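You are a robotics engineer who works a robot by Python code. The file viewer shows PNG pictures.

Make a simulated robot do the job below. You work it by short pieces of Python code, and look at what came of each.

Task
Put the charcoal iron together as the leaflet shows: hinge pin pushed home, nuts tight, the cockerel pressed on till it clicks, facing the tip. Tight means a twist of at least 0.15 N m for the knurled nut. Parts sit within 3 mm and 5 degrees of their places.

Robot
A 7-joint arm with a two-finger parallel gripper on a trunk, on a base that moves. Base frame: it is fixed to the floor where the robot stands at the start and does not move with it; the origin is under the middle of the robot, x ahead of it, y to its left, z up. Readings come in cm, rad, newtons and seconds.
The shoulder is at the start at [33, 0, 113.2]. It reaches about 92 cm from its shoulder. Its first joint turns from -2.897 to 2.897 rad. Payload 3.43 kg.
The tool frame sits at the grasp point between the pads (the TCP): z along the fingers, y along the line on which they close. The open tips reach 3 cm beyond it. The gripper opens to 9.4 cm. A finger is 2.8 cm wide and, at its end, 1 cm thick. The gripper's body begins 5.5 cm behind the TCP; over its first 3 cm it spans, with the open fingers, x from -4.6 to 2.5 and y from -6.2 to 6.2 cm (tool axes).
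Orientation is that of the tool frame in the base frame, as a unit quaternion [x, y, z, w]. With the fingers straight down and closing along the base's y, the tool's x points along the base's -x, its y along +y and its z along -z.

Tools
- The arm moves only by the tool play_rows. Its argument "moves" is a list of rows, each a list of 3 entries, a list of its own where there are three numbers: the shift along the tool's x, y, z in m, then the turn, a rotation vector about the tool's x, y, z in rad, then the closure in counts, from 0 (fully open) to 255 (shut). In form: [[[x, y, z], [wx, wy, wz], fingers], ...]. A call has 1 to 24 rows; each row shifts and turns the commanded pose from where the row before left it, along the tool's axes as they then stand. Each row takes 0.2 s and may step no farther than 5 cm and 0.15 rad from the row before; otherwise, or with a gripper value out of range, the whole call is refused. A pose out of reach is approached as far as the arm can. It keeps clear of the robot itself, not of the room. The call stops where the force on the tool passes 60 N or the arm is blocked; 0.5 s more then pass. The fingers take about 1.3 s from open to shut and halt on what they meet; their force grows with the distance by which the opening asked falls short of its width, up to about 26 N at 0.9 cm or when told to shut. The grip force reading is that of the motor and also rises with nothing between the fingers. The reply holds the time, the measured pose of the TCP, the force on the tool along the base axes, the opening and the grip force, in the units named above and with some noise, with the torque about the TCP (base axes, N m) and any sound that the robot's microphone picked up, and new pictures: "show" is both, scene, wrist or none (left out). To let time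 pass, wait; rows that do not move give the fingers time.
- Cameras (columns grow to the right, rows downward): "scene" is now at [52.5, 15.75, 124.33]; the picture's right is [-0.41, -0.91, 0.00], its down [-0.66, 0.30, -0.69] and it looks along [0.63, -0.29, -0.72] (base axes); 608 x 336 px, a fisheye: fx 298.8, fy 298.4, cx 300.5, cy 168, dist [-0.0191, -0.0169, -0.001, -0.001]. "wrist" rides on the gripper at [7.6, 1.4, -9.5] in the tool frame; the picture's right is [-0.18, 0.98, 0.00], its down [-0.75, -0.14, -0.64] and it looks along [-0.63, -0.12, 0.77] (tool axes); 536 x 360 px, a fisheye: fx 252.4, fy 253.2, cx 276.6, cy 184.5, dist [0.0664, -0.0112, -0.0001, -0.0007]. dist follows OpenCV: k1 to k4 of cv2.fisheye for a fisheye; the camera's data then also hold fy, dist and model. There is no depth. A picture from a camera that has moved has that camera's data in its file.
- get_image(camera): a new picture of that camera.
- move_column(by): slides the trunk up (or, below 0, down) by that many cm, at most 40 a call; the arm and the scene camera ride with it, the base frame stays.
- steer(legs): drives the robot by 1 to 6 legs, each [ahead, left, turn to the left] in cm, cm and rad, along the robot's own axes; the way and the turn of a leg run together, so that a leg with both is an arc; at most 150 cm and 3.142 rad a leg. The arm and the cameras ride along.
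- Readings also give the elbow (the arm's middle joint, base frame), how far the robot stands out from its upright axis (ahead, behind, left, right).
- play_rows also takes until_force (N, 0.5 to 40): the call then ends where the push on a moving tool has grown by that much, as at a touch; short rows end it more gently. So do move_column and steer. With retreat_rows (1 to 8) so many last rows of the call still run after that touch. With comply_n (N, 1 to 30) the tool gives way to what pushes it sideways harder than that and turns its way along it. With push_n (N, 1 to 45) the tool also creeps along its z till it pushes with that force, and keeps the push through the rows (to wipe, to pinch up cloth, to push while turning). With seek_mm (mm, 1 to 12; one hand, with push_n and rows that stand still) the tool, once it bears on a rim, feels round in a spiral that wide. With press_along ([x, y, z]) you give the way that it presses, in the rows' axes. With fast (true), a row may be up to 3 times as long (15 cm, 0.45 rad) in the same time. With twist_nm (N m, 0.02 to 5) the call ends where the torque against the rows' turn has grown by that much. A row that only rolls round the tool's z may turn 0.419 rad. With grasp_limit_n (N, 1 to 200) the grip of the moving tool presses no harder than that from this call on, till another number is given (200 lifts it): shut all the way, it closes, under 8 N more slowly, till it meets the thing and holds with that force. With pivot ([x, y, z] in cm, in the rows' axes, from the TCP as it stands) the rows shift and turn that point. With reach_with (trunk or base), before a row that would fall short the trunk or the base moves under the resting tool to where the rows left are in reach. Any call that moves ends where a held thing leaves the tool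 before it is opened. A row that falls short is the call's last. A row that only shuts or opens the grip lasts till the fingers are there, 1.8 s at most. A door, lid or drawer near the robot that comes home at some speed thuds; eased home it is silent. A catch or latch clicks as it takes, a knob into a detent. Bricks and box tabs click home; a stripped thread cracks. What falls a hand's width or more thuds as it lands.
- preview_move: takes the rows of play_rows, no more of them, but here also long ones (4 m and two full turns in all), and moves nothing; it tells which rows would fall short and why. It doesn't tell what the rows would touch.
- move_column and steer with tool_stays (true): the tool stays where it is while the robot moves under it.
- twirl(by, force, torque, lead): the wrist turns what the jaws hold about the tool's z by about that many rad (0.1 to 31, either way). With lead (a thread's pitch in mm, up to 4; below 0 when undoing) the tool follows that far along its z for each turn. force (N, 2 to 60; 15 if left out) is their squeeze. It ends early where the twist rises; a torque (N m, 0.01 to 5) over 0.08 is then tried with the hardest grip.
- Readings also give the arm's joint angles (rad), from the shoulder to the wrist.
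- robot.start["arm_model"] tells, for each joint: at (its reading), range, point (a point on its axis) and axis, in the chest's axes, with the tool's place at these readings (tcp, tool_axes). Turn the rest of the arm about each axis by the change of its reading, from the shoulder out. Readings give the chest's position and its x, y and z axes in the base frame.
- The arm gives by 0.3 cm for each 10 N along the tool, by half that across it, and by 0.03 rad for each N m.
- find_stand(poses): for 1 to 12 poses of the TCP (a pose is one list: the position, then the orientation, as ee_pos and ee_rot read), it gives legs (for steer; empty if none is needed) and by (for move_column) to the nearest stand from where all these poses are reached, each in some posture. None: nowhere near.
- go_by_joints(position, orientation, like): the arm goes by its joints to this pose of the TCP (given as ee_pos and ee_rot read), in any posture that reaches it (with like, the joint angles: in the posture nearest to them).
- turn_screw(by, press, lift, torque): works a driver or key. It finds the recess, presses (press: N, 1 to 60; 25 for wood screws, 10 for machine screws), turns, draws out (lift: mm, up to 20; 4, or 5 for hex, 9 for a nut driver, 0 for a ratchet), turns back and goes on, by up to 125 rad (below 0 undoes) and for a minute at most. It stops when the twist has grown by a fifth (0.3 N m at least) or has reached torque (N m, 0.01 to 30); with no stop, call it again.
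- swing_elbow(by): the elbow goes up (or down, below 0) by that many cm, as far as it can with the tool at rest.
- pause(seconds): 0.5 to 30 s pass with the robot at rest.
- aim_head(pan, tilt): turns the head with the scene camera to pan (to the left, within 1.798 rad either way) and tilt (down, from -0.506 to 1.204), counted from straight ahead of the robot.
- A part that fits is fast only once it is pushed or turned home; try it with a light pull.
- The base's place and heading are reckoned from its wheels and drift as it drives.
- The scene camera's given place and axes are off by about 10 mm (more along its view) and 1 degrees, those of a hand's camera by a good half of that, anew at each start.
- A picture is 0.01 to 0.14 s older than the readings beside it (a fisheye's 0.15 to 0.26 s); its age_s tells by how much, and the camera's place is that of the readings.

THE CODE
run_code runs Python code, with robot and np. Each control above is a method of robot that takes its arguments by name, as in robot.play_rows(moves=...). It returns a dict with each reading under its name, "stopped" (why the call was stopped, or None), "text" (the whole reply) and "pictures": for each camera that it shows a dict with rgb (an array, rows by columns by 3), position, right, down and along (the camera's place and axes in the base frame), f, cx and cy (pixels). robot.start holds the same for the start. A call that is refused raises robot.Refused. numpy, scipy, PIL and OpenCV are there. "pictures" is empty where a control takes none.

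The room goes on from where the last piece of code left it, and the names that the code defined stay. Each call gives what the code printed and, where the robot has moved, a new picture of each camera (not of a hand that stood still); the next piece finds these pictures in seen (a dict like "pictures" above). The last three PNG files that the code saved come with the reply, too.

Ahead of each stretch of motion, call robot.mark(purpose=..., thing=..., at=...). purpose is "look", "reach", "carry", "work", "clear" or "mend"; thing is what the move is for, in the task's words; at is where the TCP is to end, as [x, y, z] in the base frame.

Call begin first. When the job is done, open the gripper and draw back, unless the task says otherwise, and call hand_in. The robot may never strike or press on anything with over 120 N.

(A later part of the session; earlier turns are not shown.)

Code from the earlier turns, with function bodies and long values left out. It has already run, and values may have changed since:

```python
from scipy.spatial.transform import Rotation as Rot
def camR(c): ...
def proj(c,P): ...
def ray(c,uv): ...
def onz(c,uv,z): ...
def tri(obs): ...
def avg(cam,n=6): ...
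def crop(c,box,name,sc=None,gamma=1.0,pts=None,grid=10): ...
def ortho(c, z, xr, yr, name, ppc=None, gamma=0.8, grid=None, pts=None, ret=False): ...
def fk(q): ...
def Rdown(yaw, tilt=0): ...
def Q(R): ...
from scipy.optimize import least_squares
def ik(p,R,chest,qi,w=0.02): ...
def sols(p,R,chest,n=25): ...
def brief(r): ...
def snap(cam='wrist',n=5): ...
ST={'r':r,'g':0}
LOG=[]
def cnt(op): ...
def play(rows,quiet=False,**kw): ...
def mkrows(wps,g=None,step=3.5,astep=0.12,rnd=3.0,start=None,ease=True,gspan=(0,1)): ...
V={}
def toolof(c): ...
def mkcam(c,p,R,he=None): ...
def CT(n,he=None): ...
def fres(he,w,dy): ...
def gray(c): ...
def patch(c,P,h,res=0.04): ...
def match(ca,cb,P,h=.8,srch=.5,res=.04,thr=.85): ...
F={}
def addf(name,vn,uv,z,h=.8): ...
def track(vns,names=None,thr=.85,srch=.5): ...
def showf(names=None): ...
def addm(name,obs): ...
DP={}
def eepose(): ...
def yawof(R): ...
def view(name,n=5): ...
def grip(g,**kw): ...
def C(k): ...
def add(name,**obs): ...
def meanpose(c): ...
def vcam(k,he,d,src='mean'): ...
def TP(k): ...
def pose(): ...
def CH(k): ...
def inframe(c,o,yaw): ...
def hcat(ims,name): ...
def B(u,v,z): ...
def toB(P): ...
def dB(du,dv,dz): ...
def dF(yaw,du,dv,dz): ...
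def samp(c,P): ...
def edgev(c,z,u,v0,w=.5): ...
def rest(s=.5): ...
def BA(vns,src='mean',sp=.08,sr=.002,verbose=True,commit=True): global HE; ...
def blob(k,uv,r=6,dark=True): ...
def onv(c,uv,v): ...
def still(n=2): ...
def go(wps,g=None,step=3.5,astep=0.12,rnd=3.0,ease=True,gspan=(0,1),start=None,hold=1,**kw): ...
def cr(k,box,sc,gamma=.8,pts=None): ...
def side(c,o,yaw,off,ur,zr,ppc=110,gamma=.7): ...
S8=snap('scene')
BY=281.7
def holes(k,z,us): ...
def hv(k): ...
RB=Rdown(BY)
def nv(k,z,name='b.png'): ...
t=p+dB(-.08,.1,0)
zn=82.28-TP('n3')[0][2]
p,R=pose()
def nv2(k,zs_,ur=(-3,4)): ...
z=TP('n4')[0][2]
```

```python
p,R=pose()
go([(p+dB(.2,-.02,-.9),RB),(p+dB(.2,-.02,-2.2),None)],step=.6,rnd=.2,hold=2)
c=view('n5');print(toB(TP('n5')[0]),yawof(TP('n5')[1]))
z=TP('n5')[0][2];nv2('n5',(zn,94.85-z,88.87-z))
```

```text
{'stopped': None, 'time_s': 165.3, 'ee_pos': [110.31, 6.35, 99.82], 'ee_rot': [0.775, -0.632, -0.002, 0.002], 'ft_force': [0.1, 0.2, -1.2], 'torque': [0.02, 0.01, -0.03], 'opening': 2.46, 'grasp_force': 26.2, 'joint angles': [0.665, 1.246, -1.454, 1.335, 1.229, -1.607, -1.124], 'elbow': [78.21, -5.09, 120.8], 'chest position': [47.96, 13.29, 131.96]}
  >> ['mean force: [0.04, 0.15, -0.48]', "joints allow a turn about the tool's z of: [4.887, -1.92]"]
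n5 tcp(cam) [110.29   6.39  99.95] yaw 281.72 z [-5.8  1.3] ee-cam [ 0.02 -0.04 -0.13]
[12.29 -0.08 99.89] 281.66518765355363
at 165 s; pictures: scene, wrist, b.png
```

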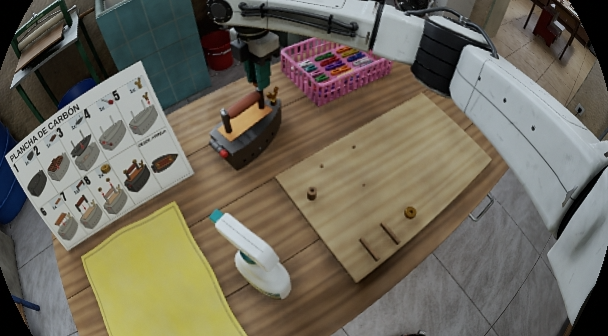

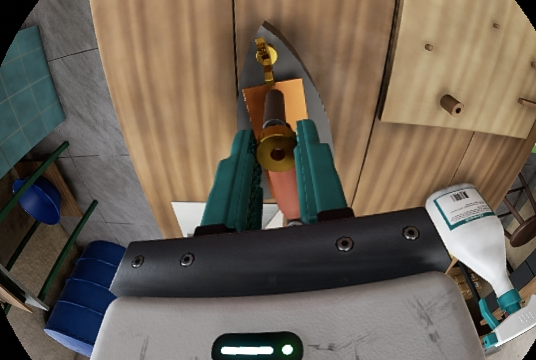

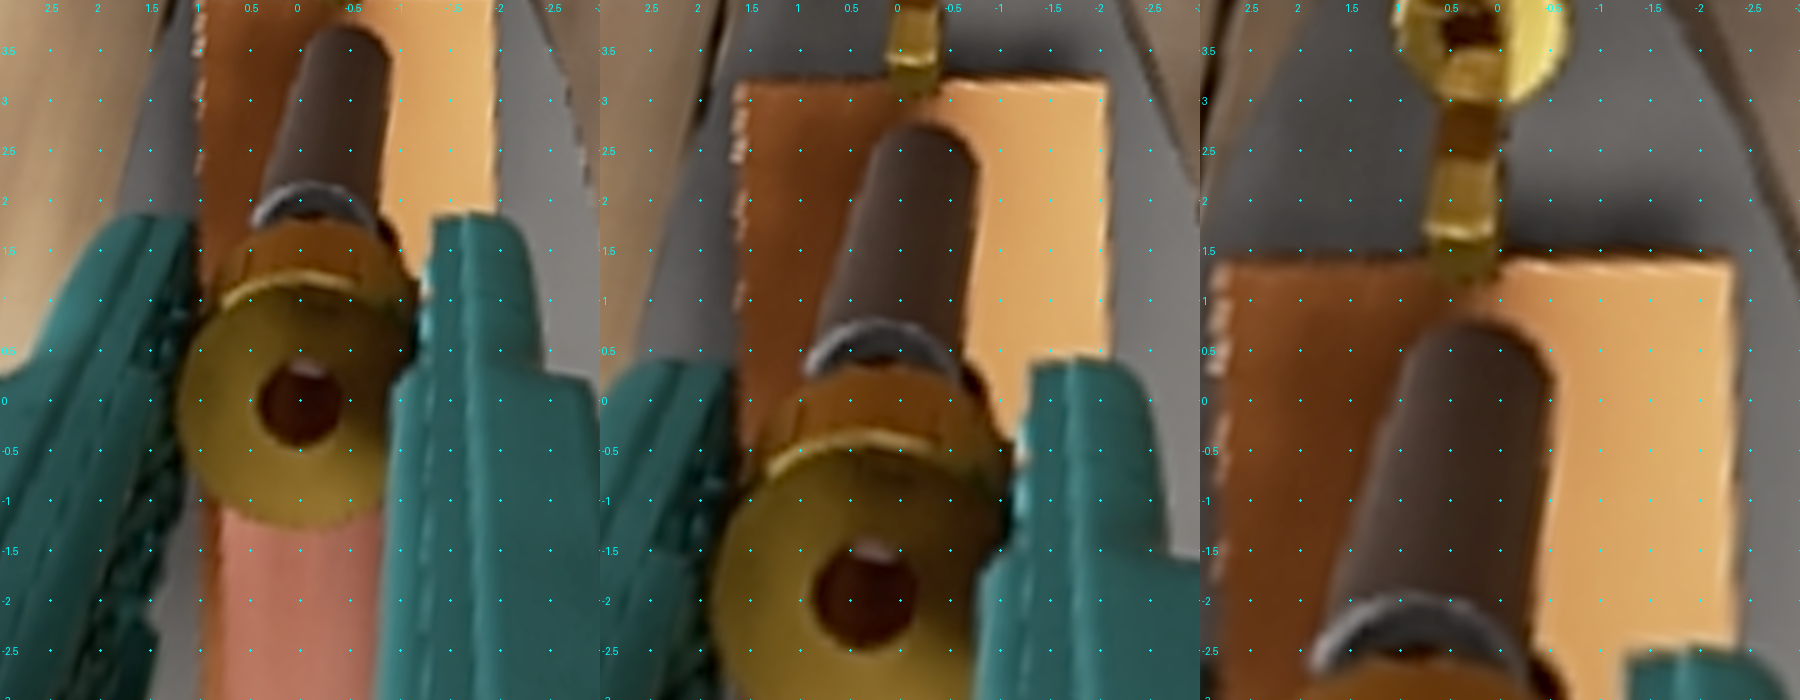

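```python
p,R=pose()
go([(p+dB(0,.13,-.45),None)],step=.23,rnd=.01,ease=False,hold=2)
c=view('n6');print(toB(TP('n6')[0]),yawof(TP('n6')[1]))
z=TP('n6')[0][2];nv2('n6',(zn,94.85-z,88.87-z))
```

```text
{'stopped': None, 'time_s': 166.4, 'ee_pos': [110.54, 6.43, 99.41], 'ee_rot': [0.775, -0.632, -0.002, 0.002], 'ft_force': [-0.3, 0.3, -0.9], 'torque': [0.0, -0.01, -0.01], 'opening': 2.46, 'grasp_force': 25.8, 'joint angles': [0.656, 1.241, -1.456, 1.316, 1.225, -1.599, -1.133], 'elbow': [78.14, -5.29, 120.54], 'chest position': [47.96, 13.29, 131.96]}
  >> ['mean force: [0.85, 0.28, -0.12]', "joints allow a turn about the tool's z of: [4.887, -1.92]"]
n6 tcp(cam) [110.51   6.59  99.34] yaw 281.76 z [-4.1  0.6] ee-cam [ 0.03 -0.16  0.07]
[12.2   0.17 99.37] 281.6810195144393
at 166 s; pictures: scene, wrist, b.png
```

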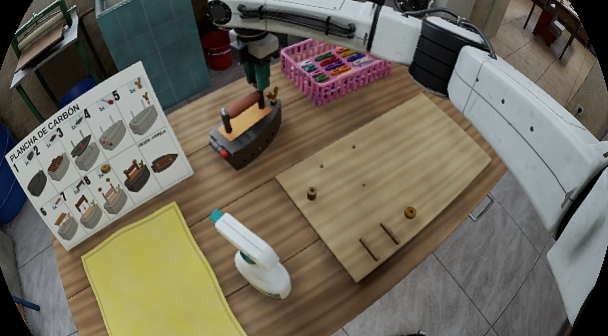

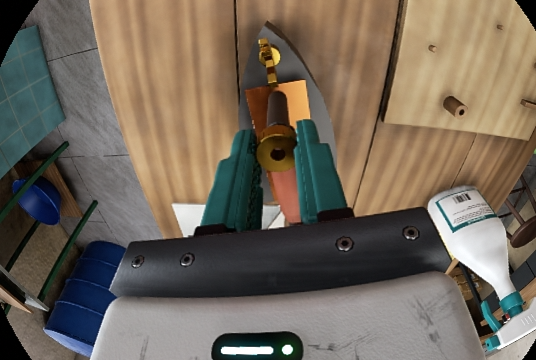

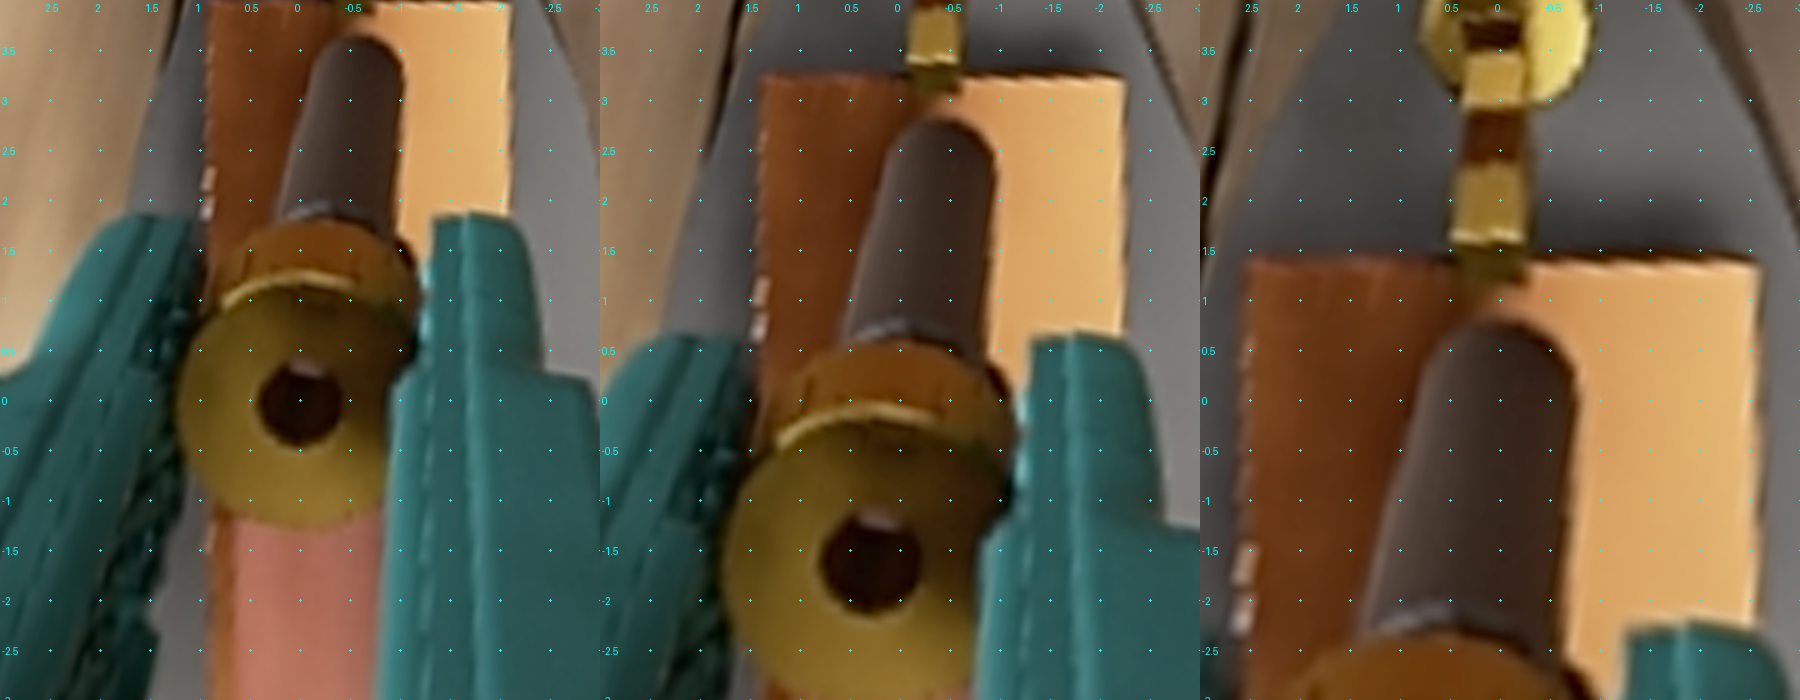

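```python
p,R=pose()
go([(p+dB(0,-.03,-.1),None),(p+dB(0,-.03,-1.1),None)],step=.1,rnd=.01,ease=False,until_force=4,hold=2)
rest()
c=view('n7');print(toB(TP('n7')[0]),yawof(TP('n7')[1]))
z=TP('n7')[0][2];nv2('n7',(zn,94.85-z,88.87-z))
```

```text
{'stopped': "stopped in row 10: the force on the tool changed by as much as was asked; the commanded pose now lies on the row's line, as far along as the tool got", 'time_s': 169.0, 'ee_pos': [110.53, 6.56, 98.84], 'ee_rot': [0.775, -0.632, -0.002, 0.002], 'ft_force': [-2.4, 0.5, 1.6], 'torque': [0.0, 0.03, 0.0], 'opening': 2.42, 'grasp_force': 26.7, 'joint angles': [0.654, 1.232, -1.459, 1.307, 1.216, -1.59, -1.138], 'elbow': [77.91, -5.28, 119.92], 'chest position': [47.95, 13.29, 131.96]}
  >> ["joints allow a turn about the tool's z of: [4.887, -1.92]", "stopped in row 10: the force on the tool changed by as much as was asked; the commanded pose now lies on the row's line, as far along as the tool got"]
rest [110.53, 6.56, 98.84] [-1.05, 0.05, 1.24] [-0.02, 0.02, -0.03]
n7 tcp(cam) [110.51   6.37  98.74] yaw 281.78 z [-3.1 -0.7] ee-cam [0.02 0.19 0.1 ]
[12.24  0.15 98.79] 281.69325536836124
at 170 s; pictures: scene, wrist, b.png
```

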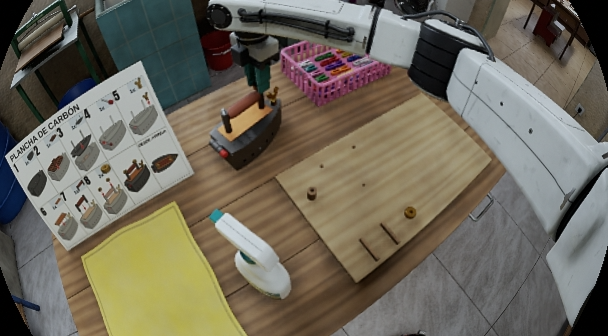

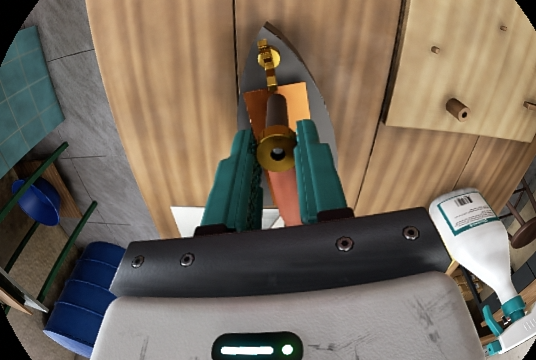

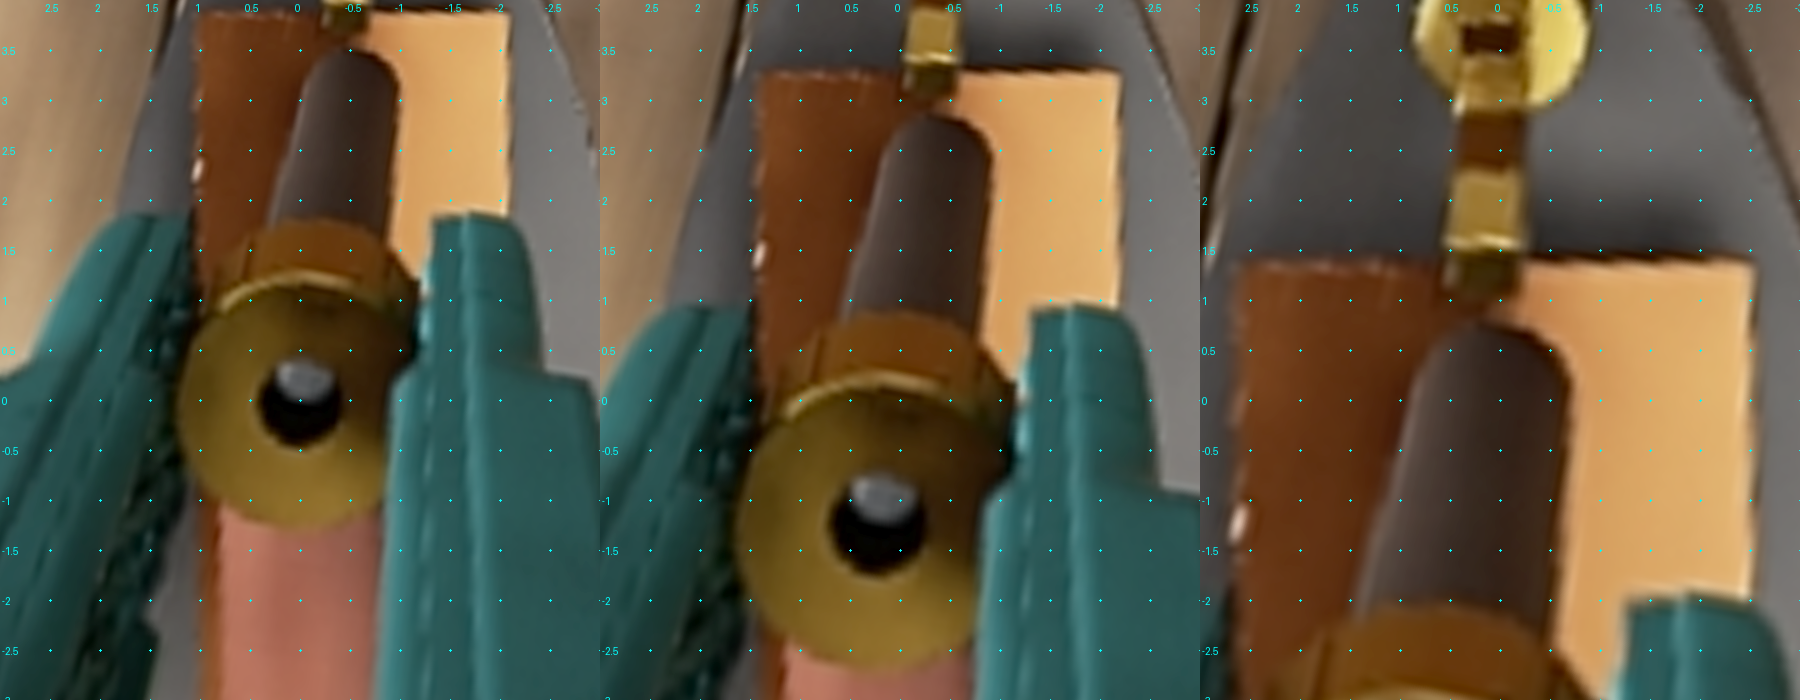

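```python
hcat([cr('l3',(232,165,278,222),14,gamma=1.5),cr('l4',(232,165,278,222),14,gamma=1.8),cr('s6',(222,118,268,175),14,gamma=1.6)],'a.png')
for k in ('l4',):
    print([proj(CH(k),np.array([3.42+.4,0,z])) for z in np.arange(4.2,5.6,.125)])
```

```text
[array([252.85, 162.46]), array([252.52, 165.04]), array([252.17, 167.69]), array([251.82, 170.43]), array([251.46, 173.24]), array([251.09, 176.14]), array([250.71, 179.12]), array([250.32, 182.19]), array([249.92, 185.35]), array([249.51, 188.61]), array([249.1 , 191.97]), array([248.67, 195.44])]
at 170 s; pictures: a.png
```

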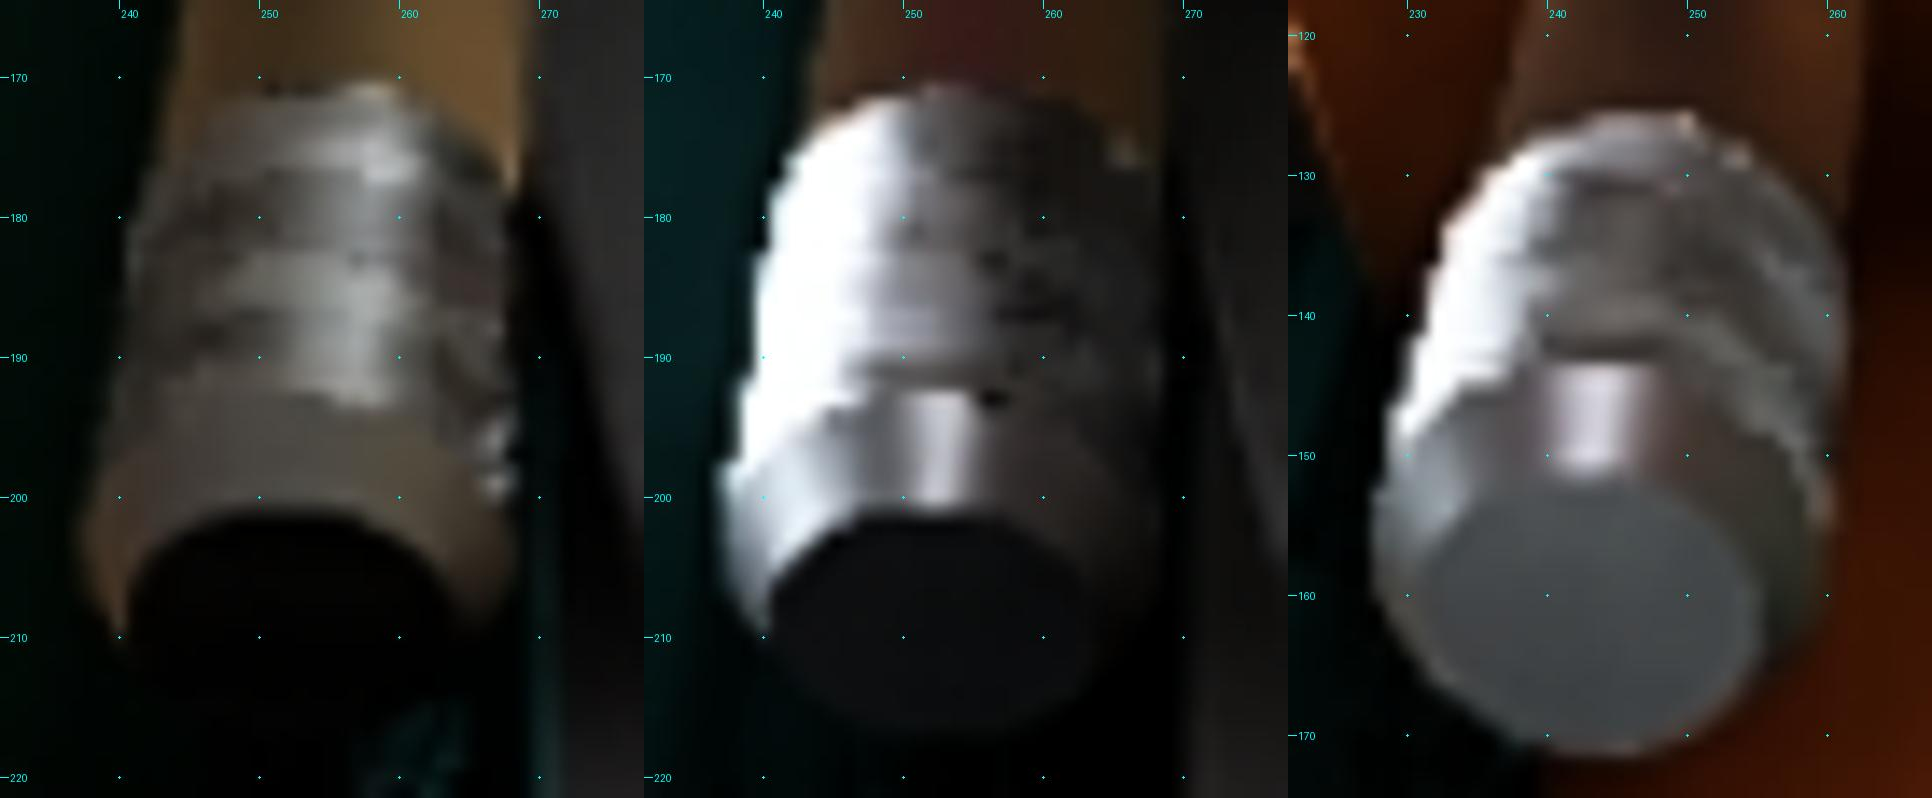

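```python
robot.mark(purpose='work',thing='knurled nut',at=B(12.24,.12,98.2).tolist())
def twirl(**kw):
    r=robot.twirl(**kw);ST['r']=r;ST['g']=cnt(r['opening']);brief(r);return r
r=twirl(by=12.6,lead=1.25,torque=0.25)
c=view('n8');print(toB(TP('n8')[0]),yawof(TP('n8')[1]))
z=TP('n8')[0][2];nv2('n8',(zn,95.9-z))
S9=snap('scene');crop(S9,(195,60,295,175),'c.png',sc=8,gamma=.6)
```

```text
{'stopped': None, 'time_s': 198.1, 'ee_pos': [110.39, 6.18, 98.45], 'ee_rot': [0.646, 0.763, -0.002, -0.006], 'ft_force': [0.2, 0.2, -0.2], 'torque': [0.01, -0.02, 0.02], 'opening': 3.94, 'grasp_force': 0.2, 'joint angles': [0.093, 0.85, -0.159, 1.108, 0.133, -1.96, 1.473], 'elbow': [78.09, 11.26, 110.48], 'chest position': [47.96, 13.29, 131.97]}
  >> ['mean force: [0.66, 1.52, -0.77]', 'fingers rolled: 12.601', 'strokes: 5']
n8 tcp(cam) [110.4    6.11  98.46] yaw 99.62 z [-10.2   3.3] ee-cam [-0.01  0.07 -0.01]
[12.53 -0.03 98.45] 99.55823767779485
at 198 s; pictures: scene, wrist, b.png, c.png
```

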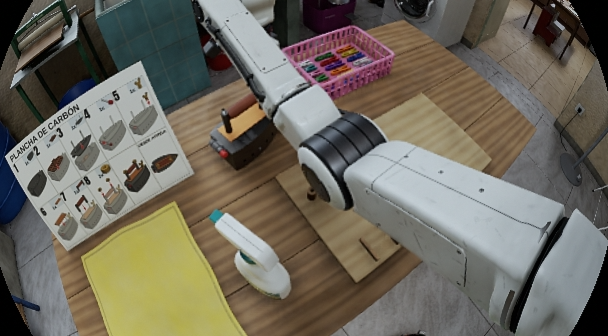

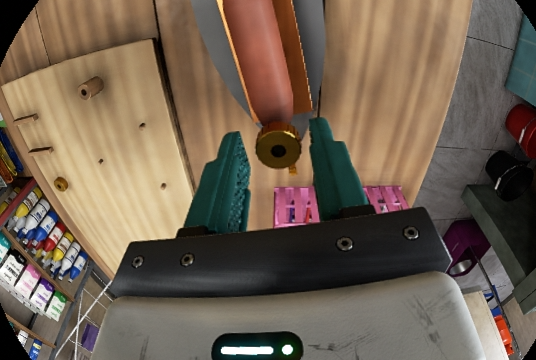

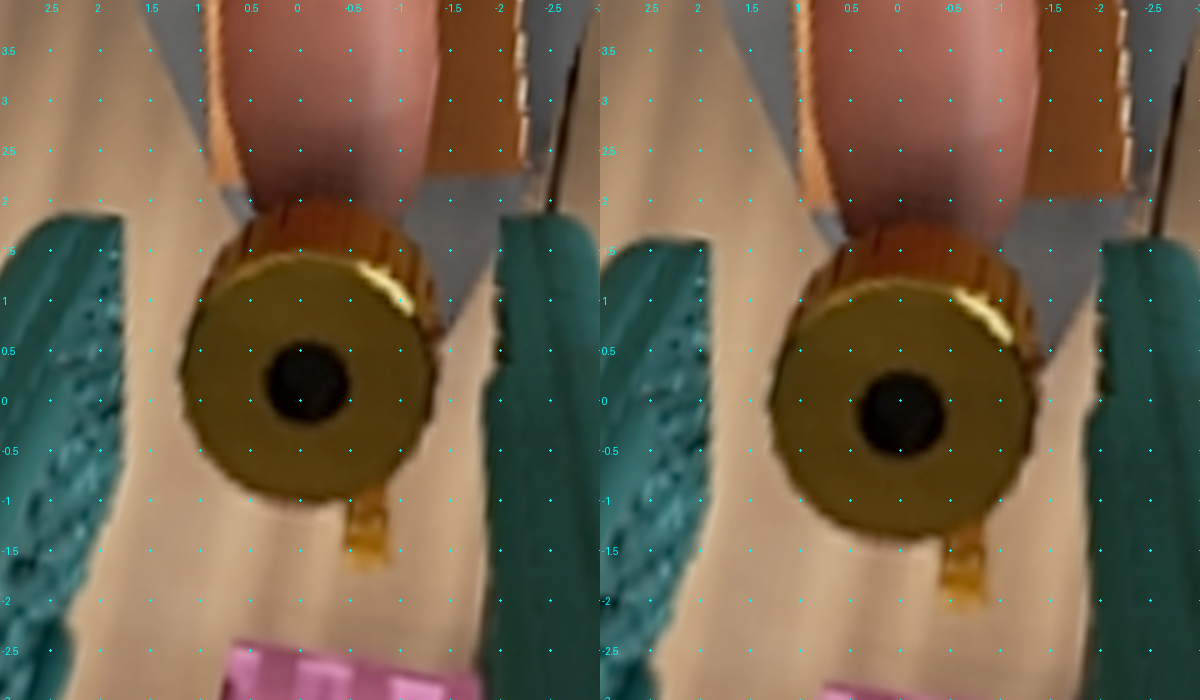

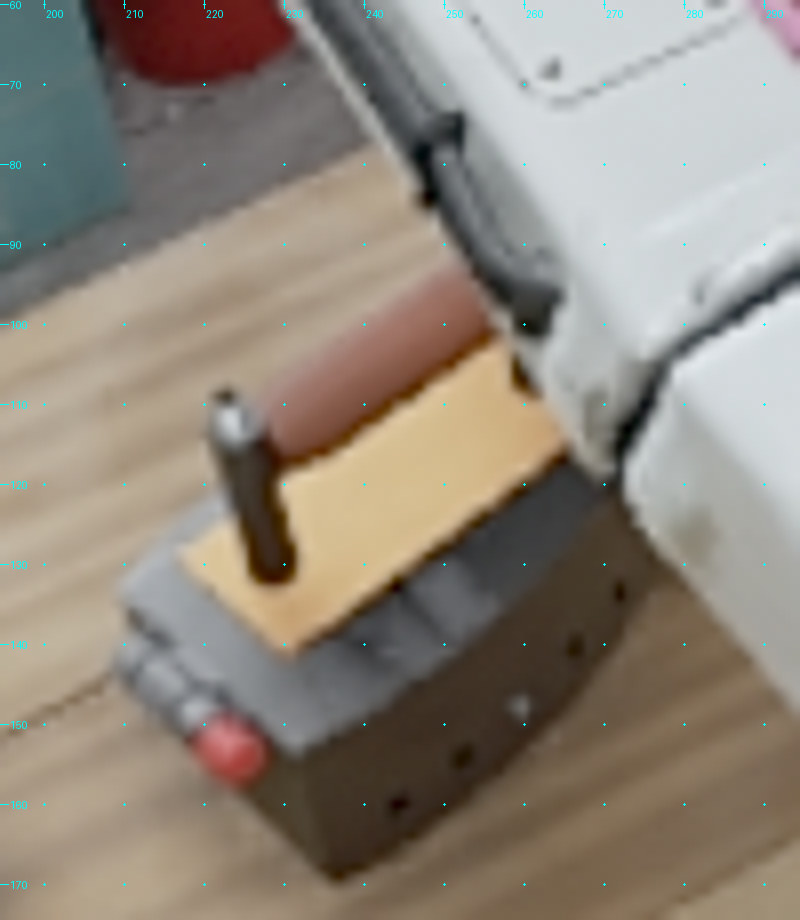

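```python
S8c=dict(S8);V['S8']=S8;DP['S8']=DP['S2'].copy()
print('nozzle',tri([(C('S0'),(87,124)),(C('S2'),(192,269)),(C('S8'),(216,215))]))
print('head rear',tri([(C('S0'),(100,160)),(C('S2'),(221,293)),(C('S8'),(247,234))]))
r=ST['r'];q=np.array(r['joint angles']);ch=np.array(r['chest position']);t0,R0,_=fk(q)
for j3 in (-2.2,-1.8,-1.4,-1,-.6,-.3,-.16,0,.2,.5,.9,1.3):
    def f(x):
        t,Rr,_=fk(x);return np.r_[t-t0,30*Rot.from_matrix(Rr@R0.T).as_rotvec(),30*(x[2]-j3)]
    qi=q.copy();qi[2]=j3;qi[4]=-j3*.85;s=least_squares(f,qi);print(j3,s.x,fk(s.x)[2][3]+ch)
print([ (l['time_s'],l['elbow']) for l in LOG[-3:]])
```

```text
nozzle (array([ 82.44,  27.43, 106.65]), [array([-0.9,  0.8]), array([ 0.1, -0.4]), array([ 0.5, -0.6])])
head rear (array([ 78.69,  25.88, 104.36]), [array([ 1.7, -3.4]), array([ 1.5, -1. ]), array([-2.2,  4.1])])
-2.2 [ 0.53  1.72 -2.2   1.3   1.93 -1.03  2.03] [ 81.46  -2.74 135.17]
-1.8 [ 0.65  1.47 -1.8   1.32  1.53 -1.33  2.09] [ 79.39  -6.18 127.26]
-1.4 [ 0.65  1.19 -1.4   1.3   1.17 -1.63  2.02] [ 77.83  -4.67 118.79]
-1 [ 0.52  0.98 -1.    1.25  0.82 -1.84  1.87] [ 77.28   0.1  113.13]
-0.6 [ 0.33  0.88 -0.6   1.19  0.49 -1.94  1.68] [ 77.48   5.52 110.61]
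-0.3 [ 0.17  0.85 -0.3   1.13  0.25 -1.96  1.54] [ 77.92   9.36 110.17]
-0.16 [ 0.09  0.85 -0.16  1.11  0.13 -1.96  1.47] [ 78.19  11.06 110.3 ]
0 [ 0.01  0.86 -0.    1.08  0.   -1.95  1.4 ] [ 78.53  12.92 110.67]
0.2 [-0.08  0.89  0.2   1.04 -0.16 -1.92  1.31] [ 79.01  15.11 111.45]
0.5 [-0.2   0.95  0.5   0.98 -0.42 -1.86  1.19] [ 79.82  18.07 113.25]
0.9 [-0.32  1.08  0.9   0.92 -0.78 -1.73  1.05] [ 81.01  21.19 116.68]
1.3 [-0.38  1.24  1.3   0.87 -1.15 -1.57  0.96] [ 82.2   23.06 120.97]
[(165.3, [78.21, -5.09, 120.8]), (166.4, [78.14, -5.29, 120.54]), (169.0, [77.91, -5.28, 119.92])]
at 198 s; pictures: none, as the robot has not moved
```

```python
r=twirl(by=7.5,lead=1.25,torque=0.25)
c=view('n9');print(toB(TP('n9')[0]),yawof(TP('n9')[1]))
z=TP('n9')[0][2];nv2('n9',(zn,96.1-z))
```

```text
{'stopped': None, 'time_s': 218.2, 'ee_pos': [110.36, 6.26, 98.31], 'ee_rot': [0.967, 0.256, -0.006, -0.004], 'ft_force': [-0.2, 0.0, -0.3], 'torque': [-0.01, 0.04, 0.04], 'opening': 3.84, 'grasp_force': 0.1, 'joint angles': [-0.15, 0.925, 0.363, 0.998, -0.3, -1.892, 2.461], 'elbow': [79.39, 16.63, 112.28], 'chest position': [47.92, 13.14, 131.85]}
  >> ['mean force: [-0.75, -0.13, -0.95]', 'fingers rolled: 7.505', 'strokes: 3']
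n9 tcp(cam) [110.21   6.23  98.27] yaw 29.83 z [-16.2   6. ] ee-cam [0.15 0.03 0.04]
[12.41 -0.12 98.29] 29.743987919250163
at 218 s; pictures: scene, wrist, b.png
```

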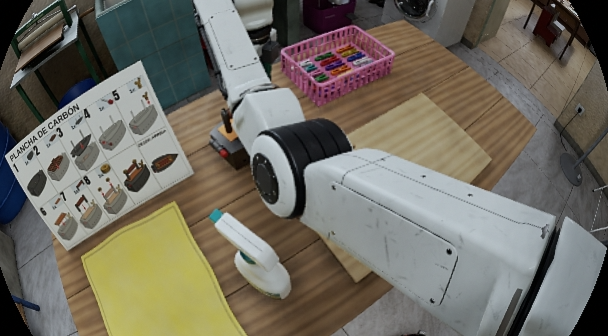

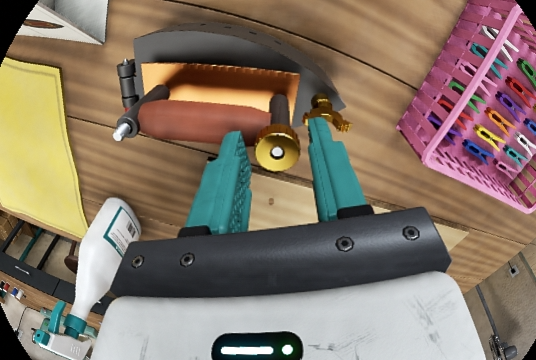

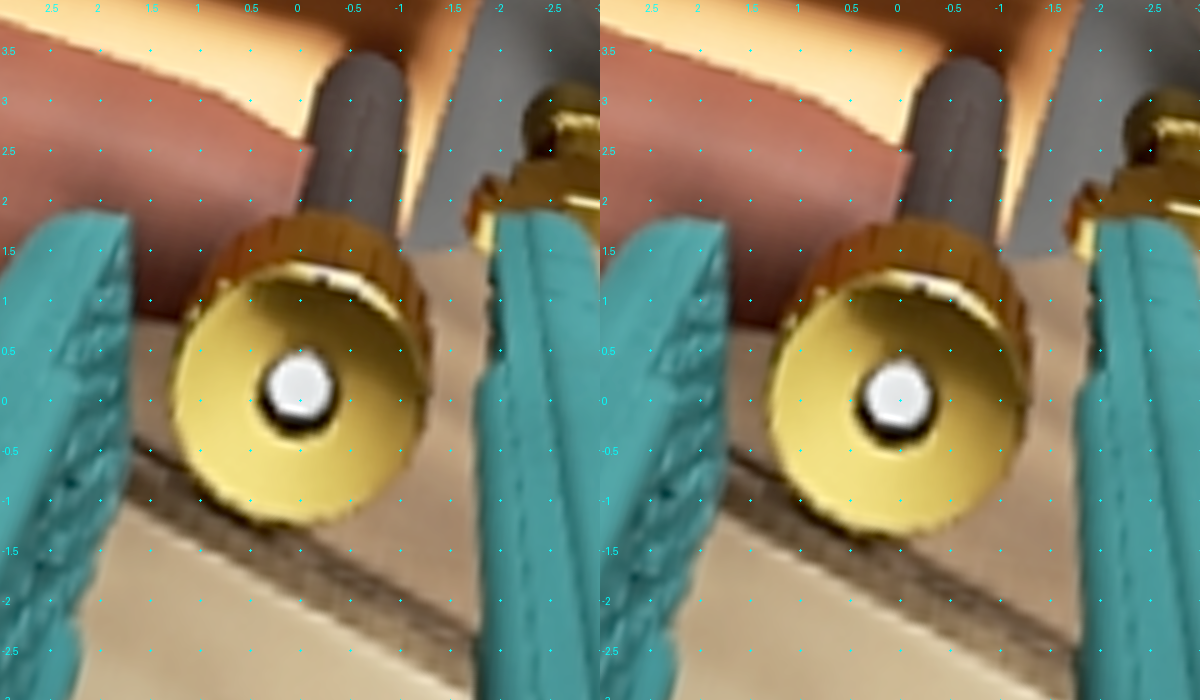

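```python
r=robot.move_column(by=7,tool_stays=True);ST['r']=r;brief(r)
c=view('n10');print(toB(TP('n10')[0]),yawof(TP('n10')[1]))
z=TP('n10')[0][2];nv2('n10',(zn,96.1-z))
```

```text
{'stopped': None, 'time_s': 219.9, 'ee_pos': [110.49, 6.29, 98.17], 'ee_rot': [0.967, 0.256, -0.007, -0.004], 'ft_force': [-0.3, 0.8, 0.0], 'torque': [0.01, 0.01, 0.0], 'opening': 3.84, 'grasp_force': 0.1, 'joint angles': [-0.127, 0.876, 0.347, 0.866, -0.264, -1.723, 2.492], 'elbow': [78.63, 16.1, 117.93], 'chest position': [48.02, 13.14, 138.96]}
n10 tcp(cam) [110.24   6.38  98.27] yaw 29.74 z [-16.4   6.9] ee-cam [ 0.25 -0.09 -0.1 ]
[12.34 -0.02 98.22] 29.700245875020247
at 220 s; pictures: scene, wrist, b.png
```

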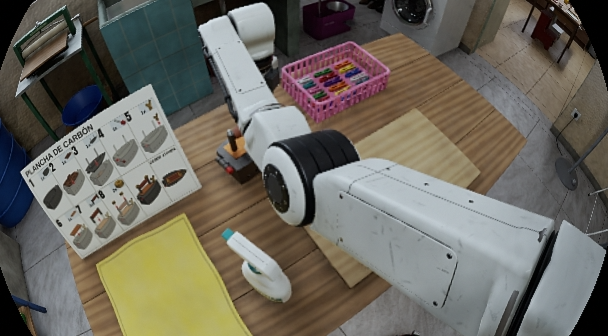

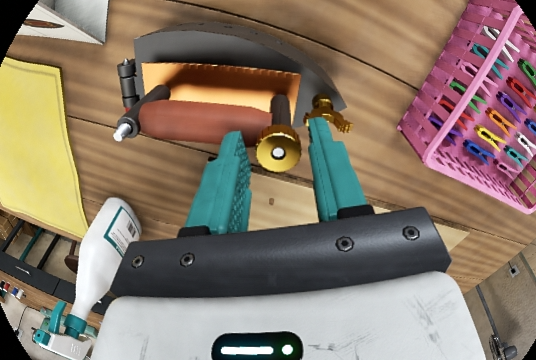

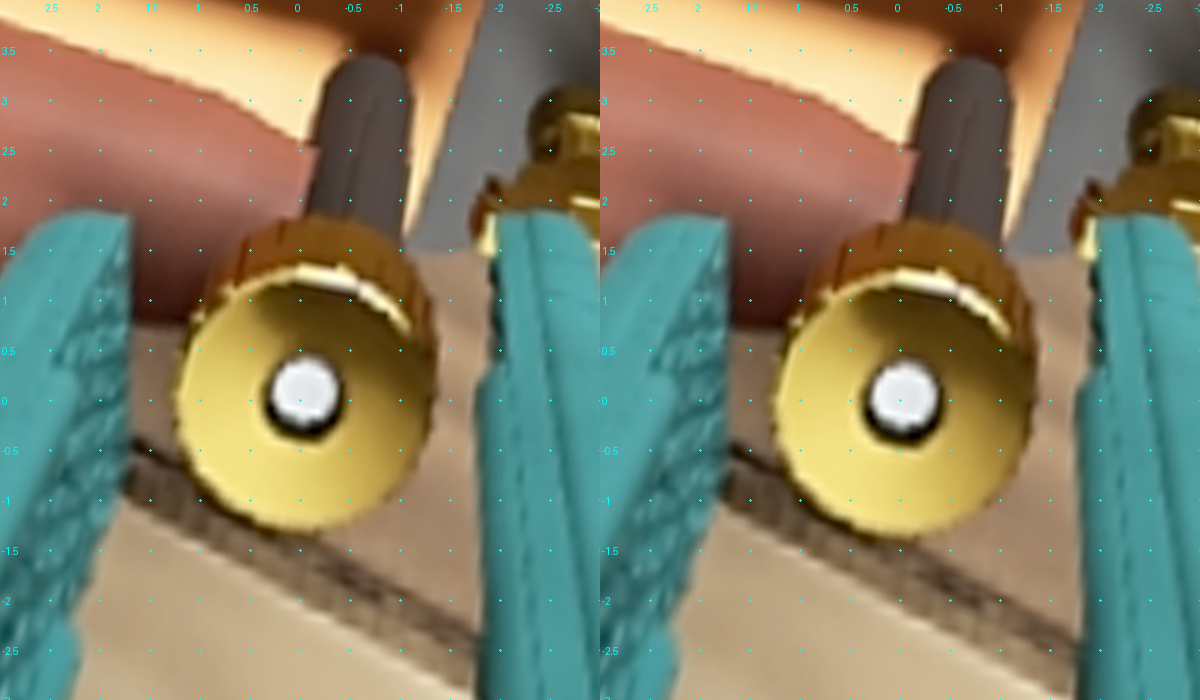

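```python
r=twirl(by=10,lead=1.25,torque=0.25)
c=view('n11');print(toB(TP('n11')[0]),yawof(TP('n11')[1]))
z=TP('n11')[0][2];nv2('n11',(zn,96.0-z))
```

```text
{'stopped': 'the twist at the wrist rose to the torque asked for', 'time_s': 249.7, 'ee_pos': [110.62, 6.42, 98.17], 'ee_rot': [-0.017, 1.0, 0.003, -0.007], 'ft_force': [0.1, -0.3, 0.0], 'torque': [0.01, -0.02, 0.01], 'opening': 3.79, 'grasp_force': 0.1, 'joint angles': [0.042, 0.82, -0.063, 0.939, 0.054, -1.772, -0.016], 'elbow': [77.65, 12.33, 116.7], 'chest position': [48.02, 13.14, 138.96]}
  >> ['mean force: [-0.15, 0.41, -0.88]', 'fingers rolled: 5.69', 'strokes: 5', 'stopped: the twist at the wrist rose to the torque asked for']
n11 tcp(cam) [110.5    6.37  98.25] yaw 182.03 z [-13.3   7. ] ee-cam [ 0.12  0.05 -0.08]
[12.32  0.18 98.21] 181.98948394810262
at 250 s; pictures: scene, wrist, b.png
```

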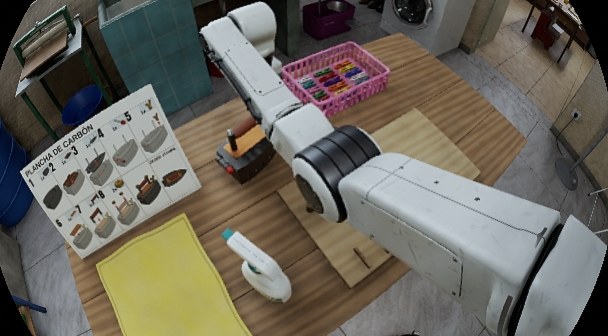

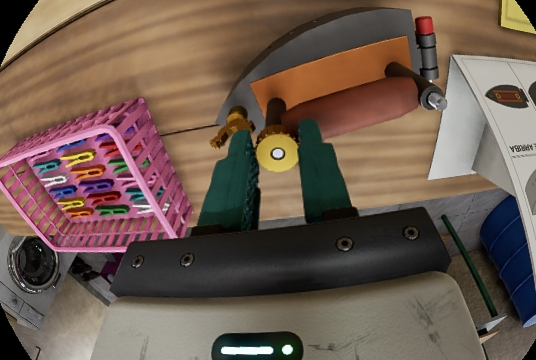

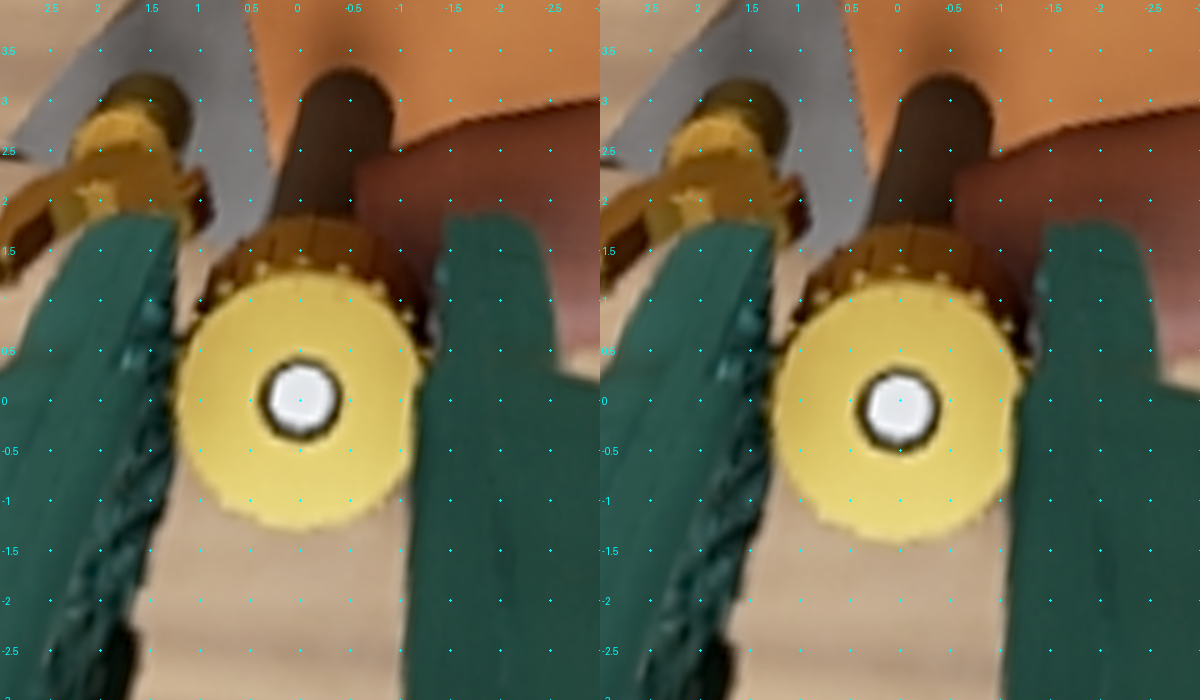

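```python
p,R=pose();RN2=Rdown(BY-90)
robot.mark(purpose='clear',thing='knurled nut',at=(p+dB(0,-5,7)).tolist())
go([(p+[0,0,3.5],None),(p+dB(0,-5,7),RN2)],step=2.5,rnd=1.2,hold=2)
c=view('m0')
r=ST['r'];q=np.array(r['joint angles']);ch=np.array(r['chest position'])
NB=onz(C('n1'),blob('n1',(511,98),6),82.28);print(NB,F['nutB']['P'],onz(C('h1'),blob('h1',(507,42),5),82.28))
qb,e,el=ik(np.array([71.5,-7.75,91]),RN2,ch,np.array([1.85,1.25,-2.35,2.25,.8,-1.25,.6]),.1);print(qb,e,el)
for s_ in np.linspace(0,1,11):
    t,Rr,pts=fk(q+(qb-q)*s_);print(t+ch,Rr[:,2],pts[3]+ch)
print(ik(np.array([71.5,-7.75,84.3]),RN2,ch,qb,.1))
crop(c,(170,20,450,200),'a.png',sc=5,gamma=.65)
```

```text
{'stopped': None, 'time_s': 251.4, 'ee_pos': [105.6, 5.21, 105.25], 'ee_rot': [-0.103, 0.995, -0.002, 0.0], 'ft_force': [-0.4, 0.8, -0.2], 'torque': [0.02, 0.04, -0.04], 'opening': 3.79, 'grasp_force': 0.0, 'joint angles': [-0.194, 0.78, 0.398, 1.286, -0.309, -2.005, -0.431], 'elbow': [76.05, 17.27, 114.96], 'chest position': [48.02, 13.14, 138.92]}
  >> ['mean force: [0.0, -0.32, -0.08]', "joints allow a turn about the tool's z of: [3.84, -2.443]"]
m0 tcp(cam) [105.7    5.2  105.21] yaw 191.97 z [ 1.8 -4.8] ee-cam [-0.1   0.01  0.04]
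[71.59 -7.75 82.28] [71.48 -7.74 82.38] [71.48 -7.76 82.28]
[ 1.8   1.25 -2.36  2.25  0.79 -1.23  0.52] 3.5677940601774404e-05 [ 42.9  -21.01 124.89]
[105.63   4.85 105.2 ] [ 0. -0. -1.] [ 76.3   17.22 115.01]
[110.2   -0.27 113.83] [ 0.25 -0.12 -0.96] [ 77.84  12.54 116.59]
[112.73  -4.   121.83] [ 0.45 -0.24 -0.86] [ 78.34   7.46 118.02]
[113.74  -6.07 127.84] [ 0.59 -0.32 -0.74] [ 77.72   2.18 119.27]
[113.71  -6.8  130.69] [ 0.67 -0.36 -0.64] [ 75.94  -3.09 120.34]
[112.75  -7.   129.68] [ 0.71 -0.37 -0.6 ] [ 72.98  -8.13 121.23]
[110.37  -7.51 124.82] [ 0.69 -0.35 -0.64] [ 68.85 -12.7  121.99]
[105.63  -8.68 116.88] [ 0.61 -0.32 -0.73] [ 63.62 -16.54 122.67]
[ 97.57 -10.02 107.31] [ 0.46 -0.26 -0.85] [ 57.4  -19.38 123.33]
[ 85.91 -10.26  98.04] [ 0.25 -0.16 -0.96] [ 50.39 -20.95 124.04]
[71.5  -7.75 91.  ] [ 0. -0. -1.] [ 42.9  -21.01 124.89]
(array([ 1.78,  1.15, -2.44,  2.07,  0.7 , -1.14,  0.49]), np.float64(0.0001152025903960923), array([ 43.73, -19.31, 121.09]))
at 251 s; pictures: scene, wrist, a.png
```

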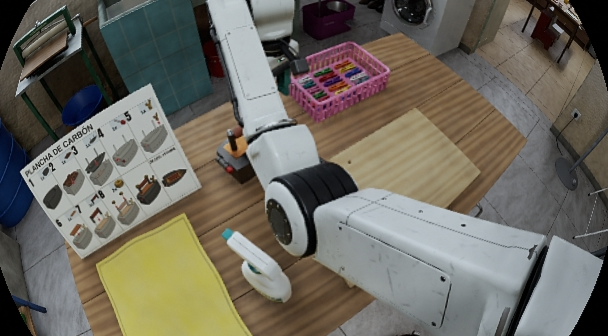

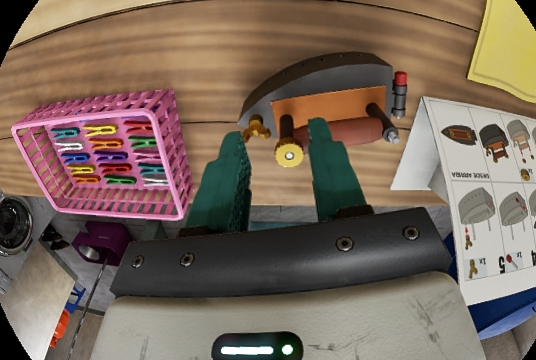

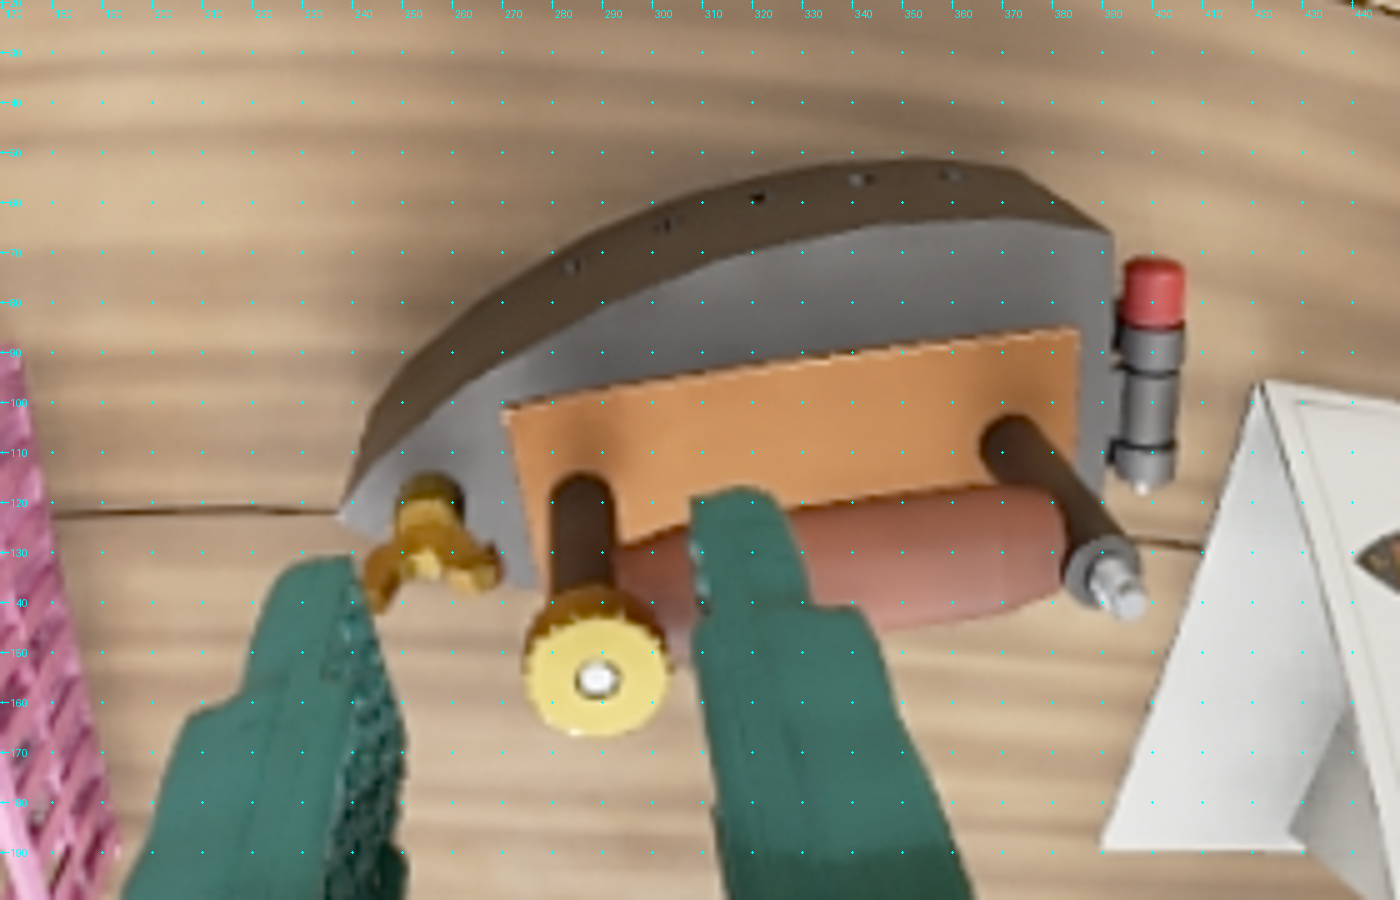

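```python
qb,e,el=ik(np.array([75,-7,102]),RN2,ch,np.array([1.75,1.4,-2.15,2.4,1.0,-1.3,.6]),.1);print(qb,e,el)
robot.mark(purpose='reach',thing='knurled nut',at=[71.5,-7.75,84.3])
r=robot.go_by_joints(position=[75,-7,102],orientation=Q(RN2),like=qb.tolist());ST['r']=r;brief(r)
if not r['stopped']:
    wps=[([71.5,-7.75,93],RN2),([71.5,-7.75,87],None)]
    print(robot.preview_move(moves=mkrows(wps,rnd=1.5))['text'])
    go(wps,g=cnt(4.3),step=2.8,rnd=1.5,hold=2)
    c=view('m1');nv('m1',82.28-TP('m1')[0][2])
```

```text
[ 1.71  1.43 -2.11  2.42  1.06 -1.34  0.61] 6.049336087149345e-05 [ 46.27 -23.41 131.79]
{'stopped': None, 'time_s': 256.8, 'ee_pos': [74.97, -6.92, 102.02], 'ee_rot': [-0.1, 0.995, -0.002, 0.0], 'ft_force': [-0.1, -0.7, -0.3], 'torque': [0.02, 0.02, -0.01], 'opening': 3.79, 'grasp_force': 0.0, 'joint angles': [1.717, 1.41, -2.103, 2.423, 1.052, -1.361, 0.609], 'elbow': [46.15, -23.07, 131.45], 'chest position': [47.96, 13.13, 139.08]}
every row is in reach
{'stopped': None, 'time_s': 259.0, 'ee_pos': [71.63, -7.73, 86.85], 'ee_rot': [-0.103, 0.995, 0.003, 0.0], 'ft_force': [-0.3, 0.2, 0.3], 'torque': [0.0, 0.0, 0.01], 'opening': 4.37, 'grasp_force': 0.1, 'joint angles': [1.784, 1.187, -2.412, 2.135, 0.738, -1.175, 0.497], 'elbow': [43.46, -19.97, 122.45], 'chest position': [47.96, 13.13, 139.07]}
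  >> ['mean force: [0.45, -0.03, -0.08]', "joints allow a turn about the tool's z of: [3.491, -3.665]"]
m1 tcp(cam) [71.63 -7.7  86.77] yaw 191.85 z [-2.   4.3] ee-cam [-0.   -0.03  0.08]
at 259 s; pictures: scene, wrist, b.png
```

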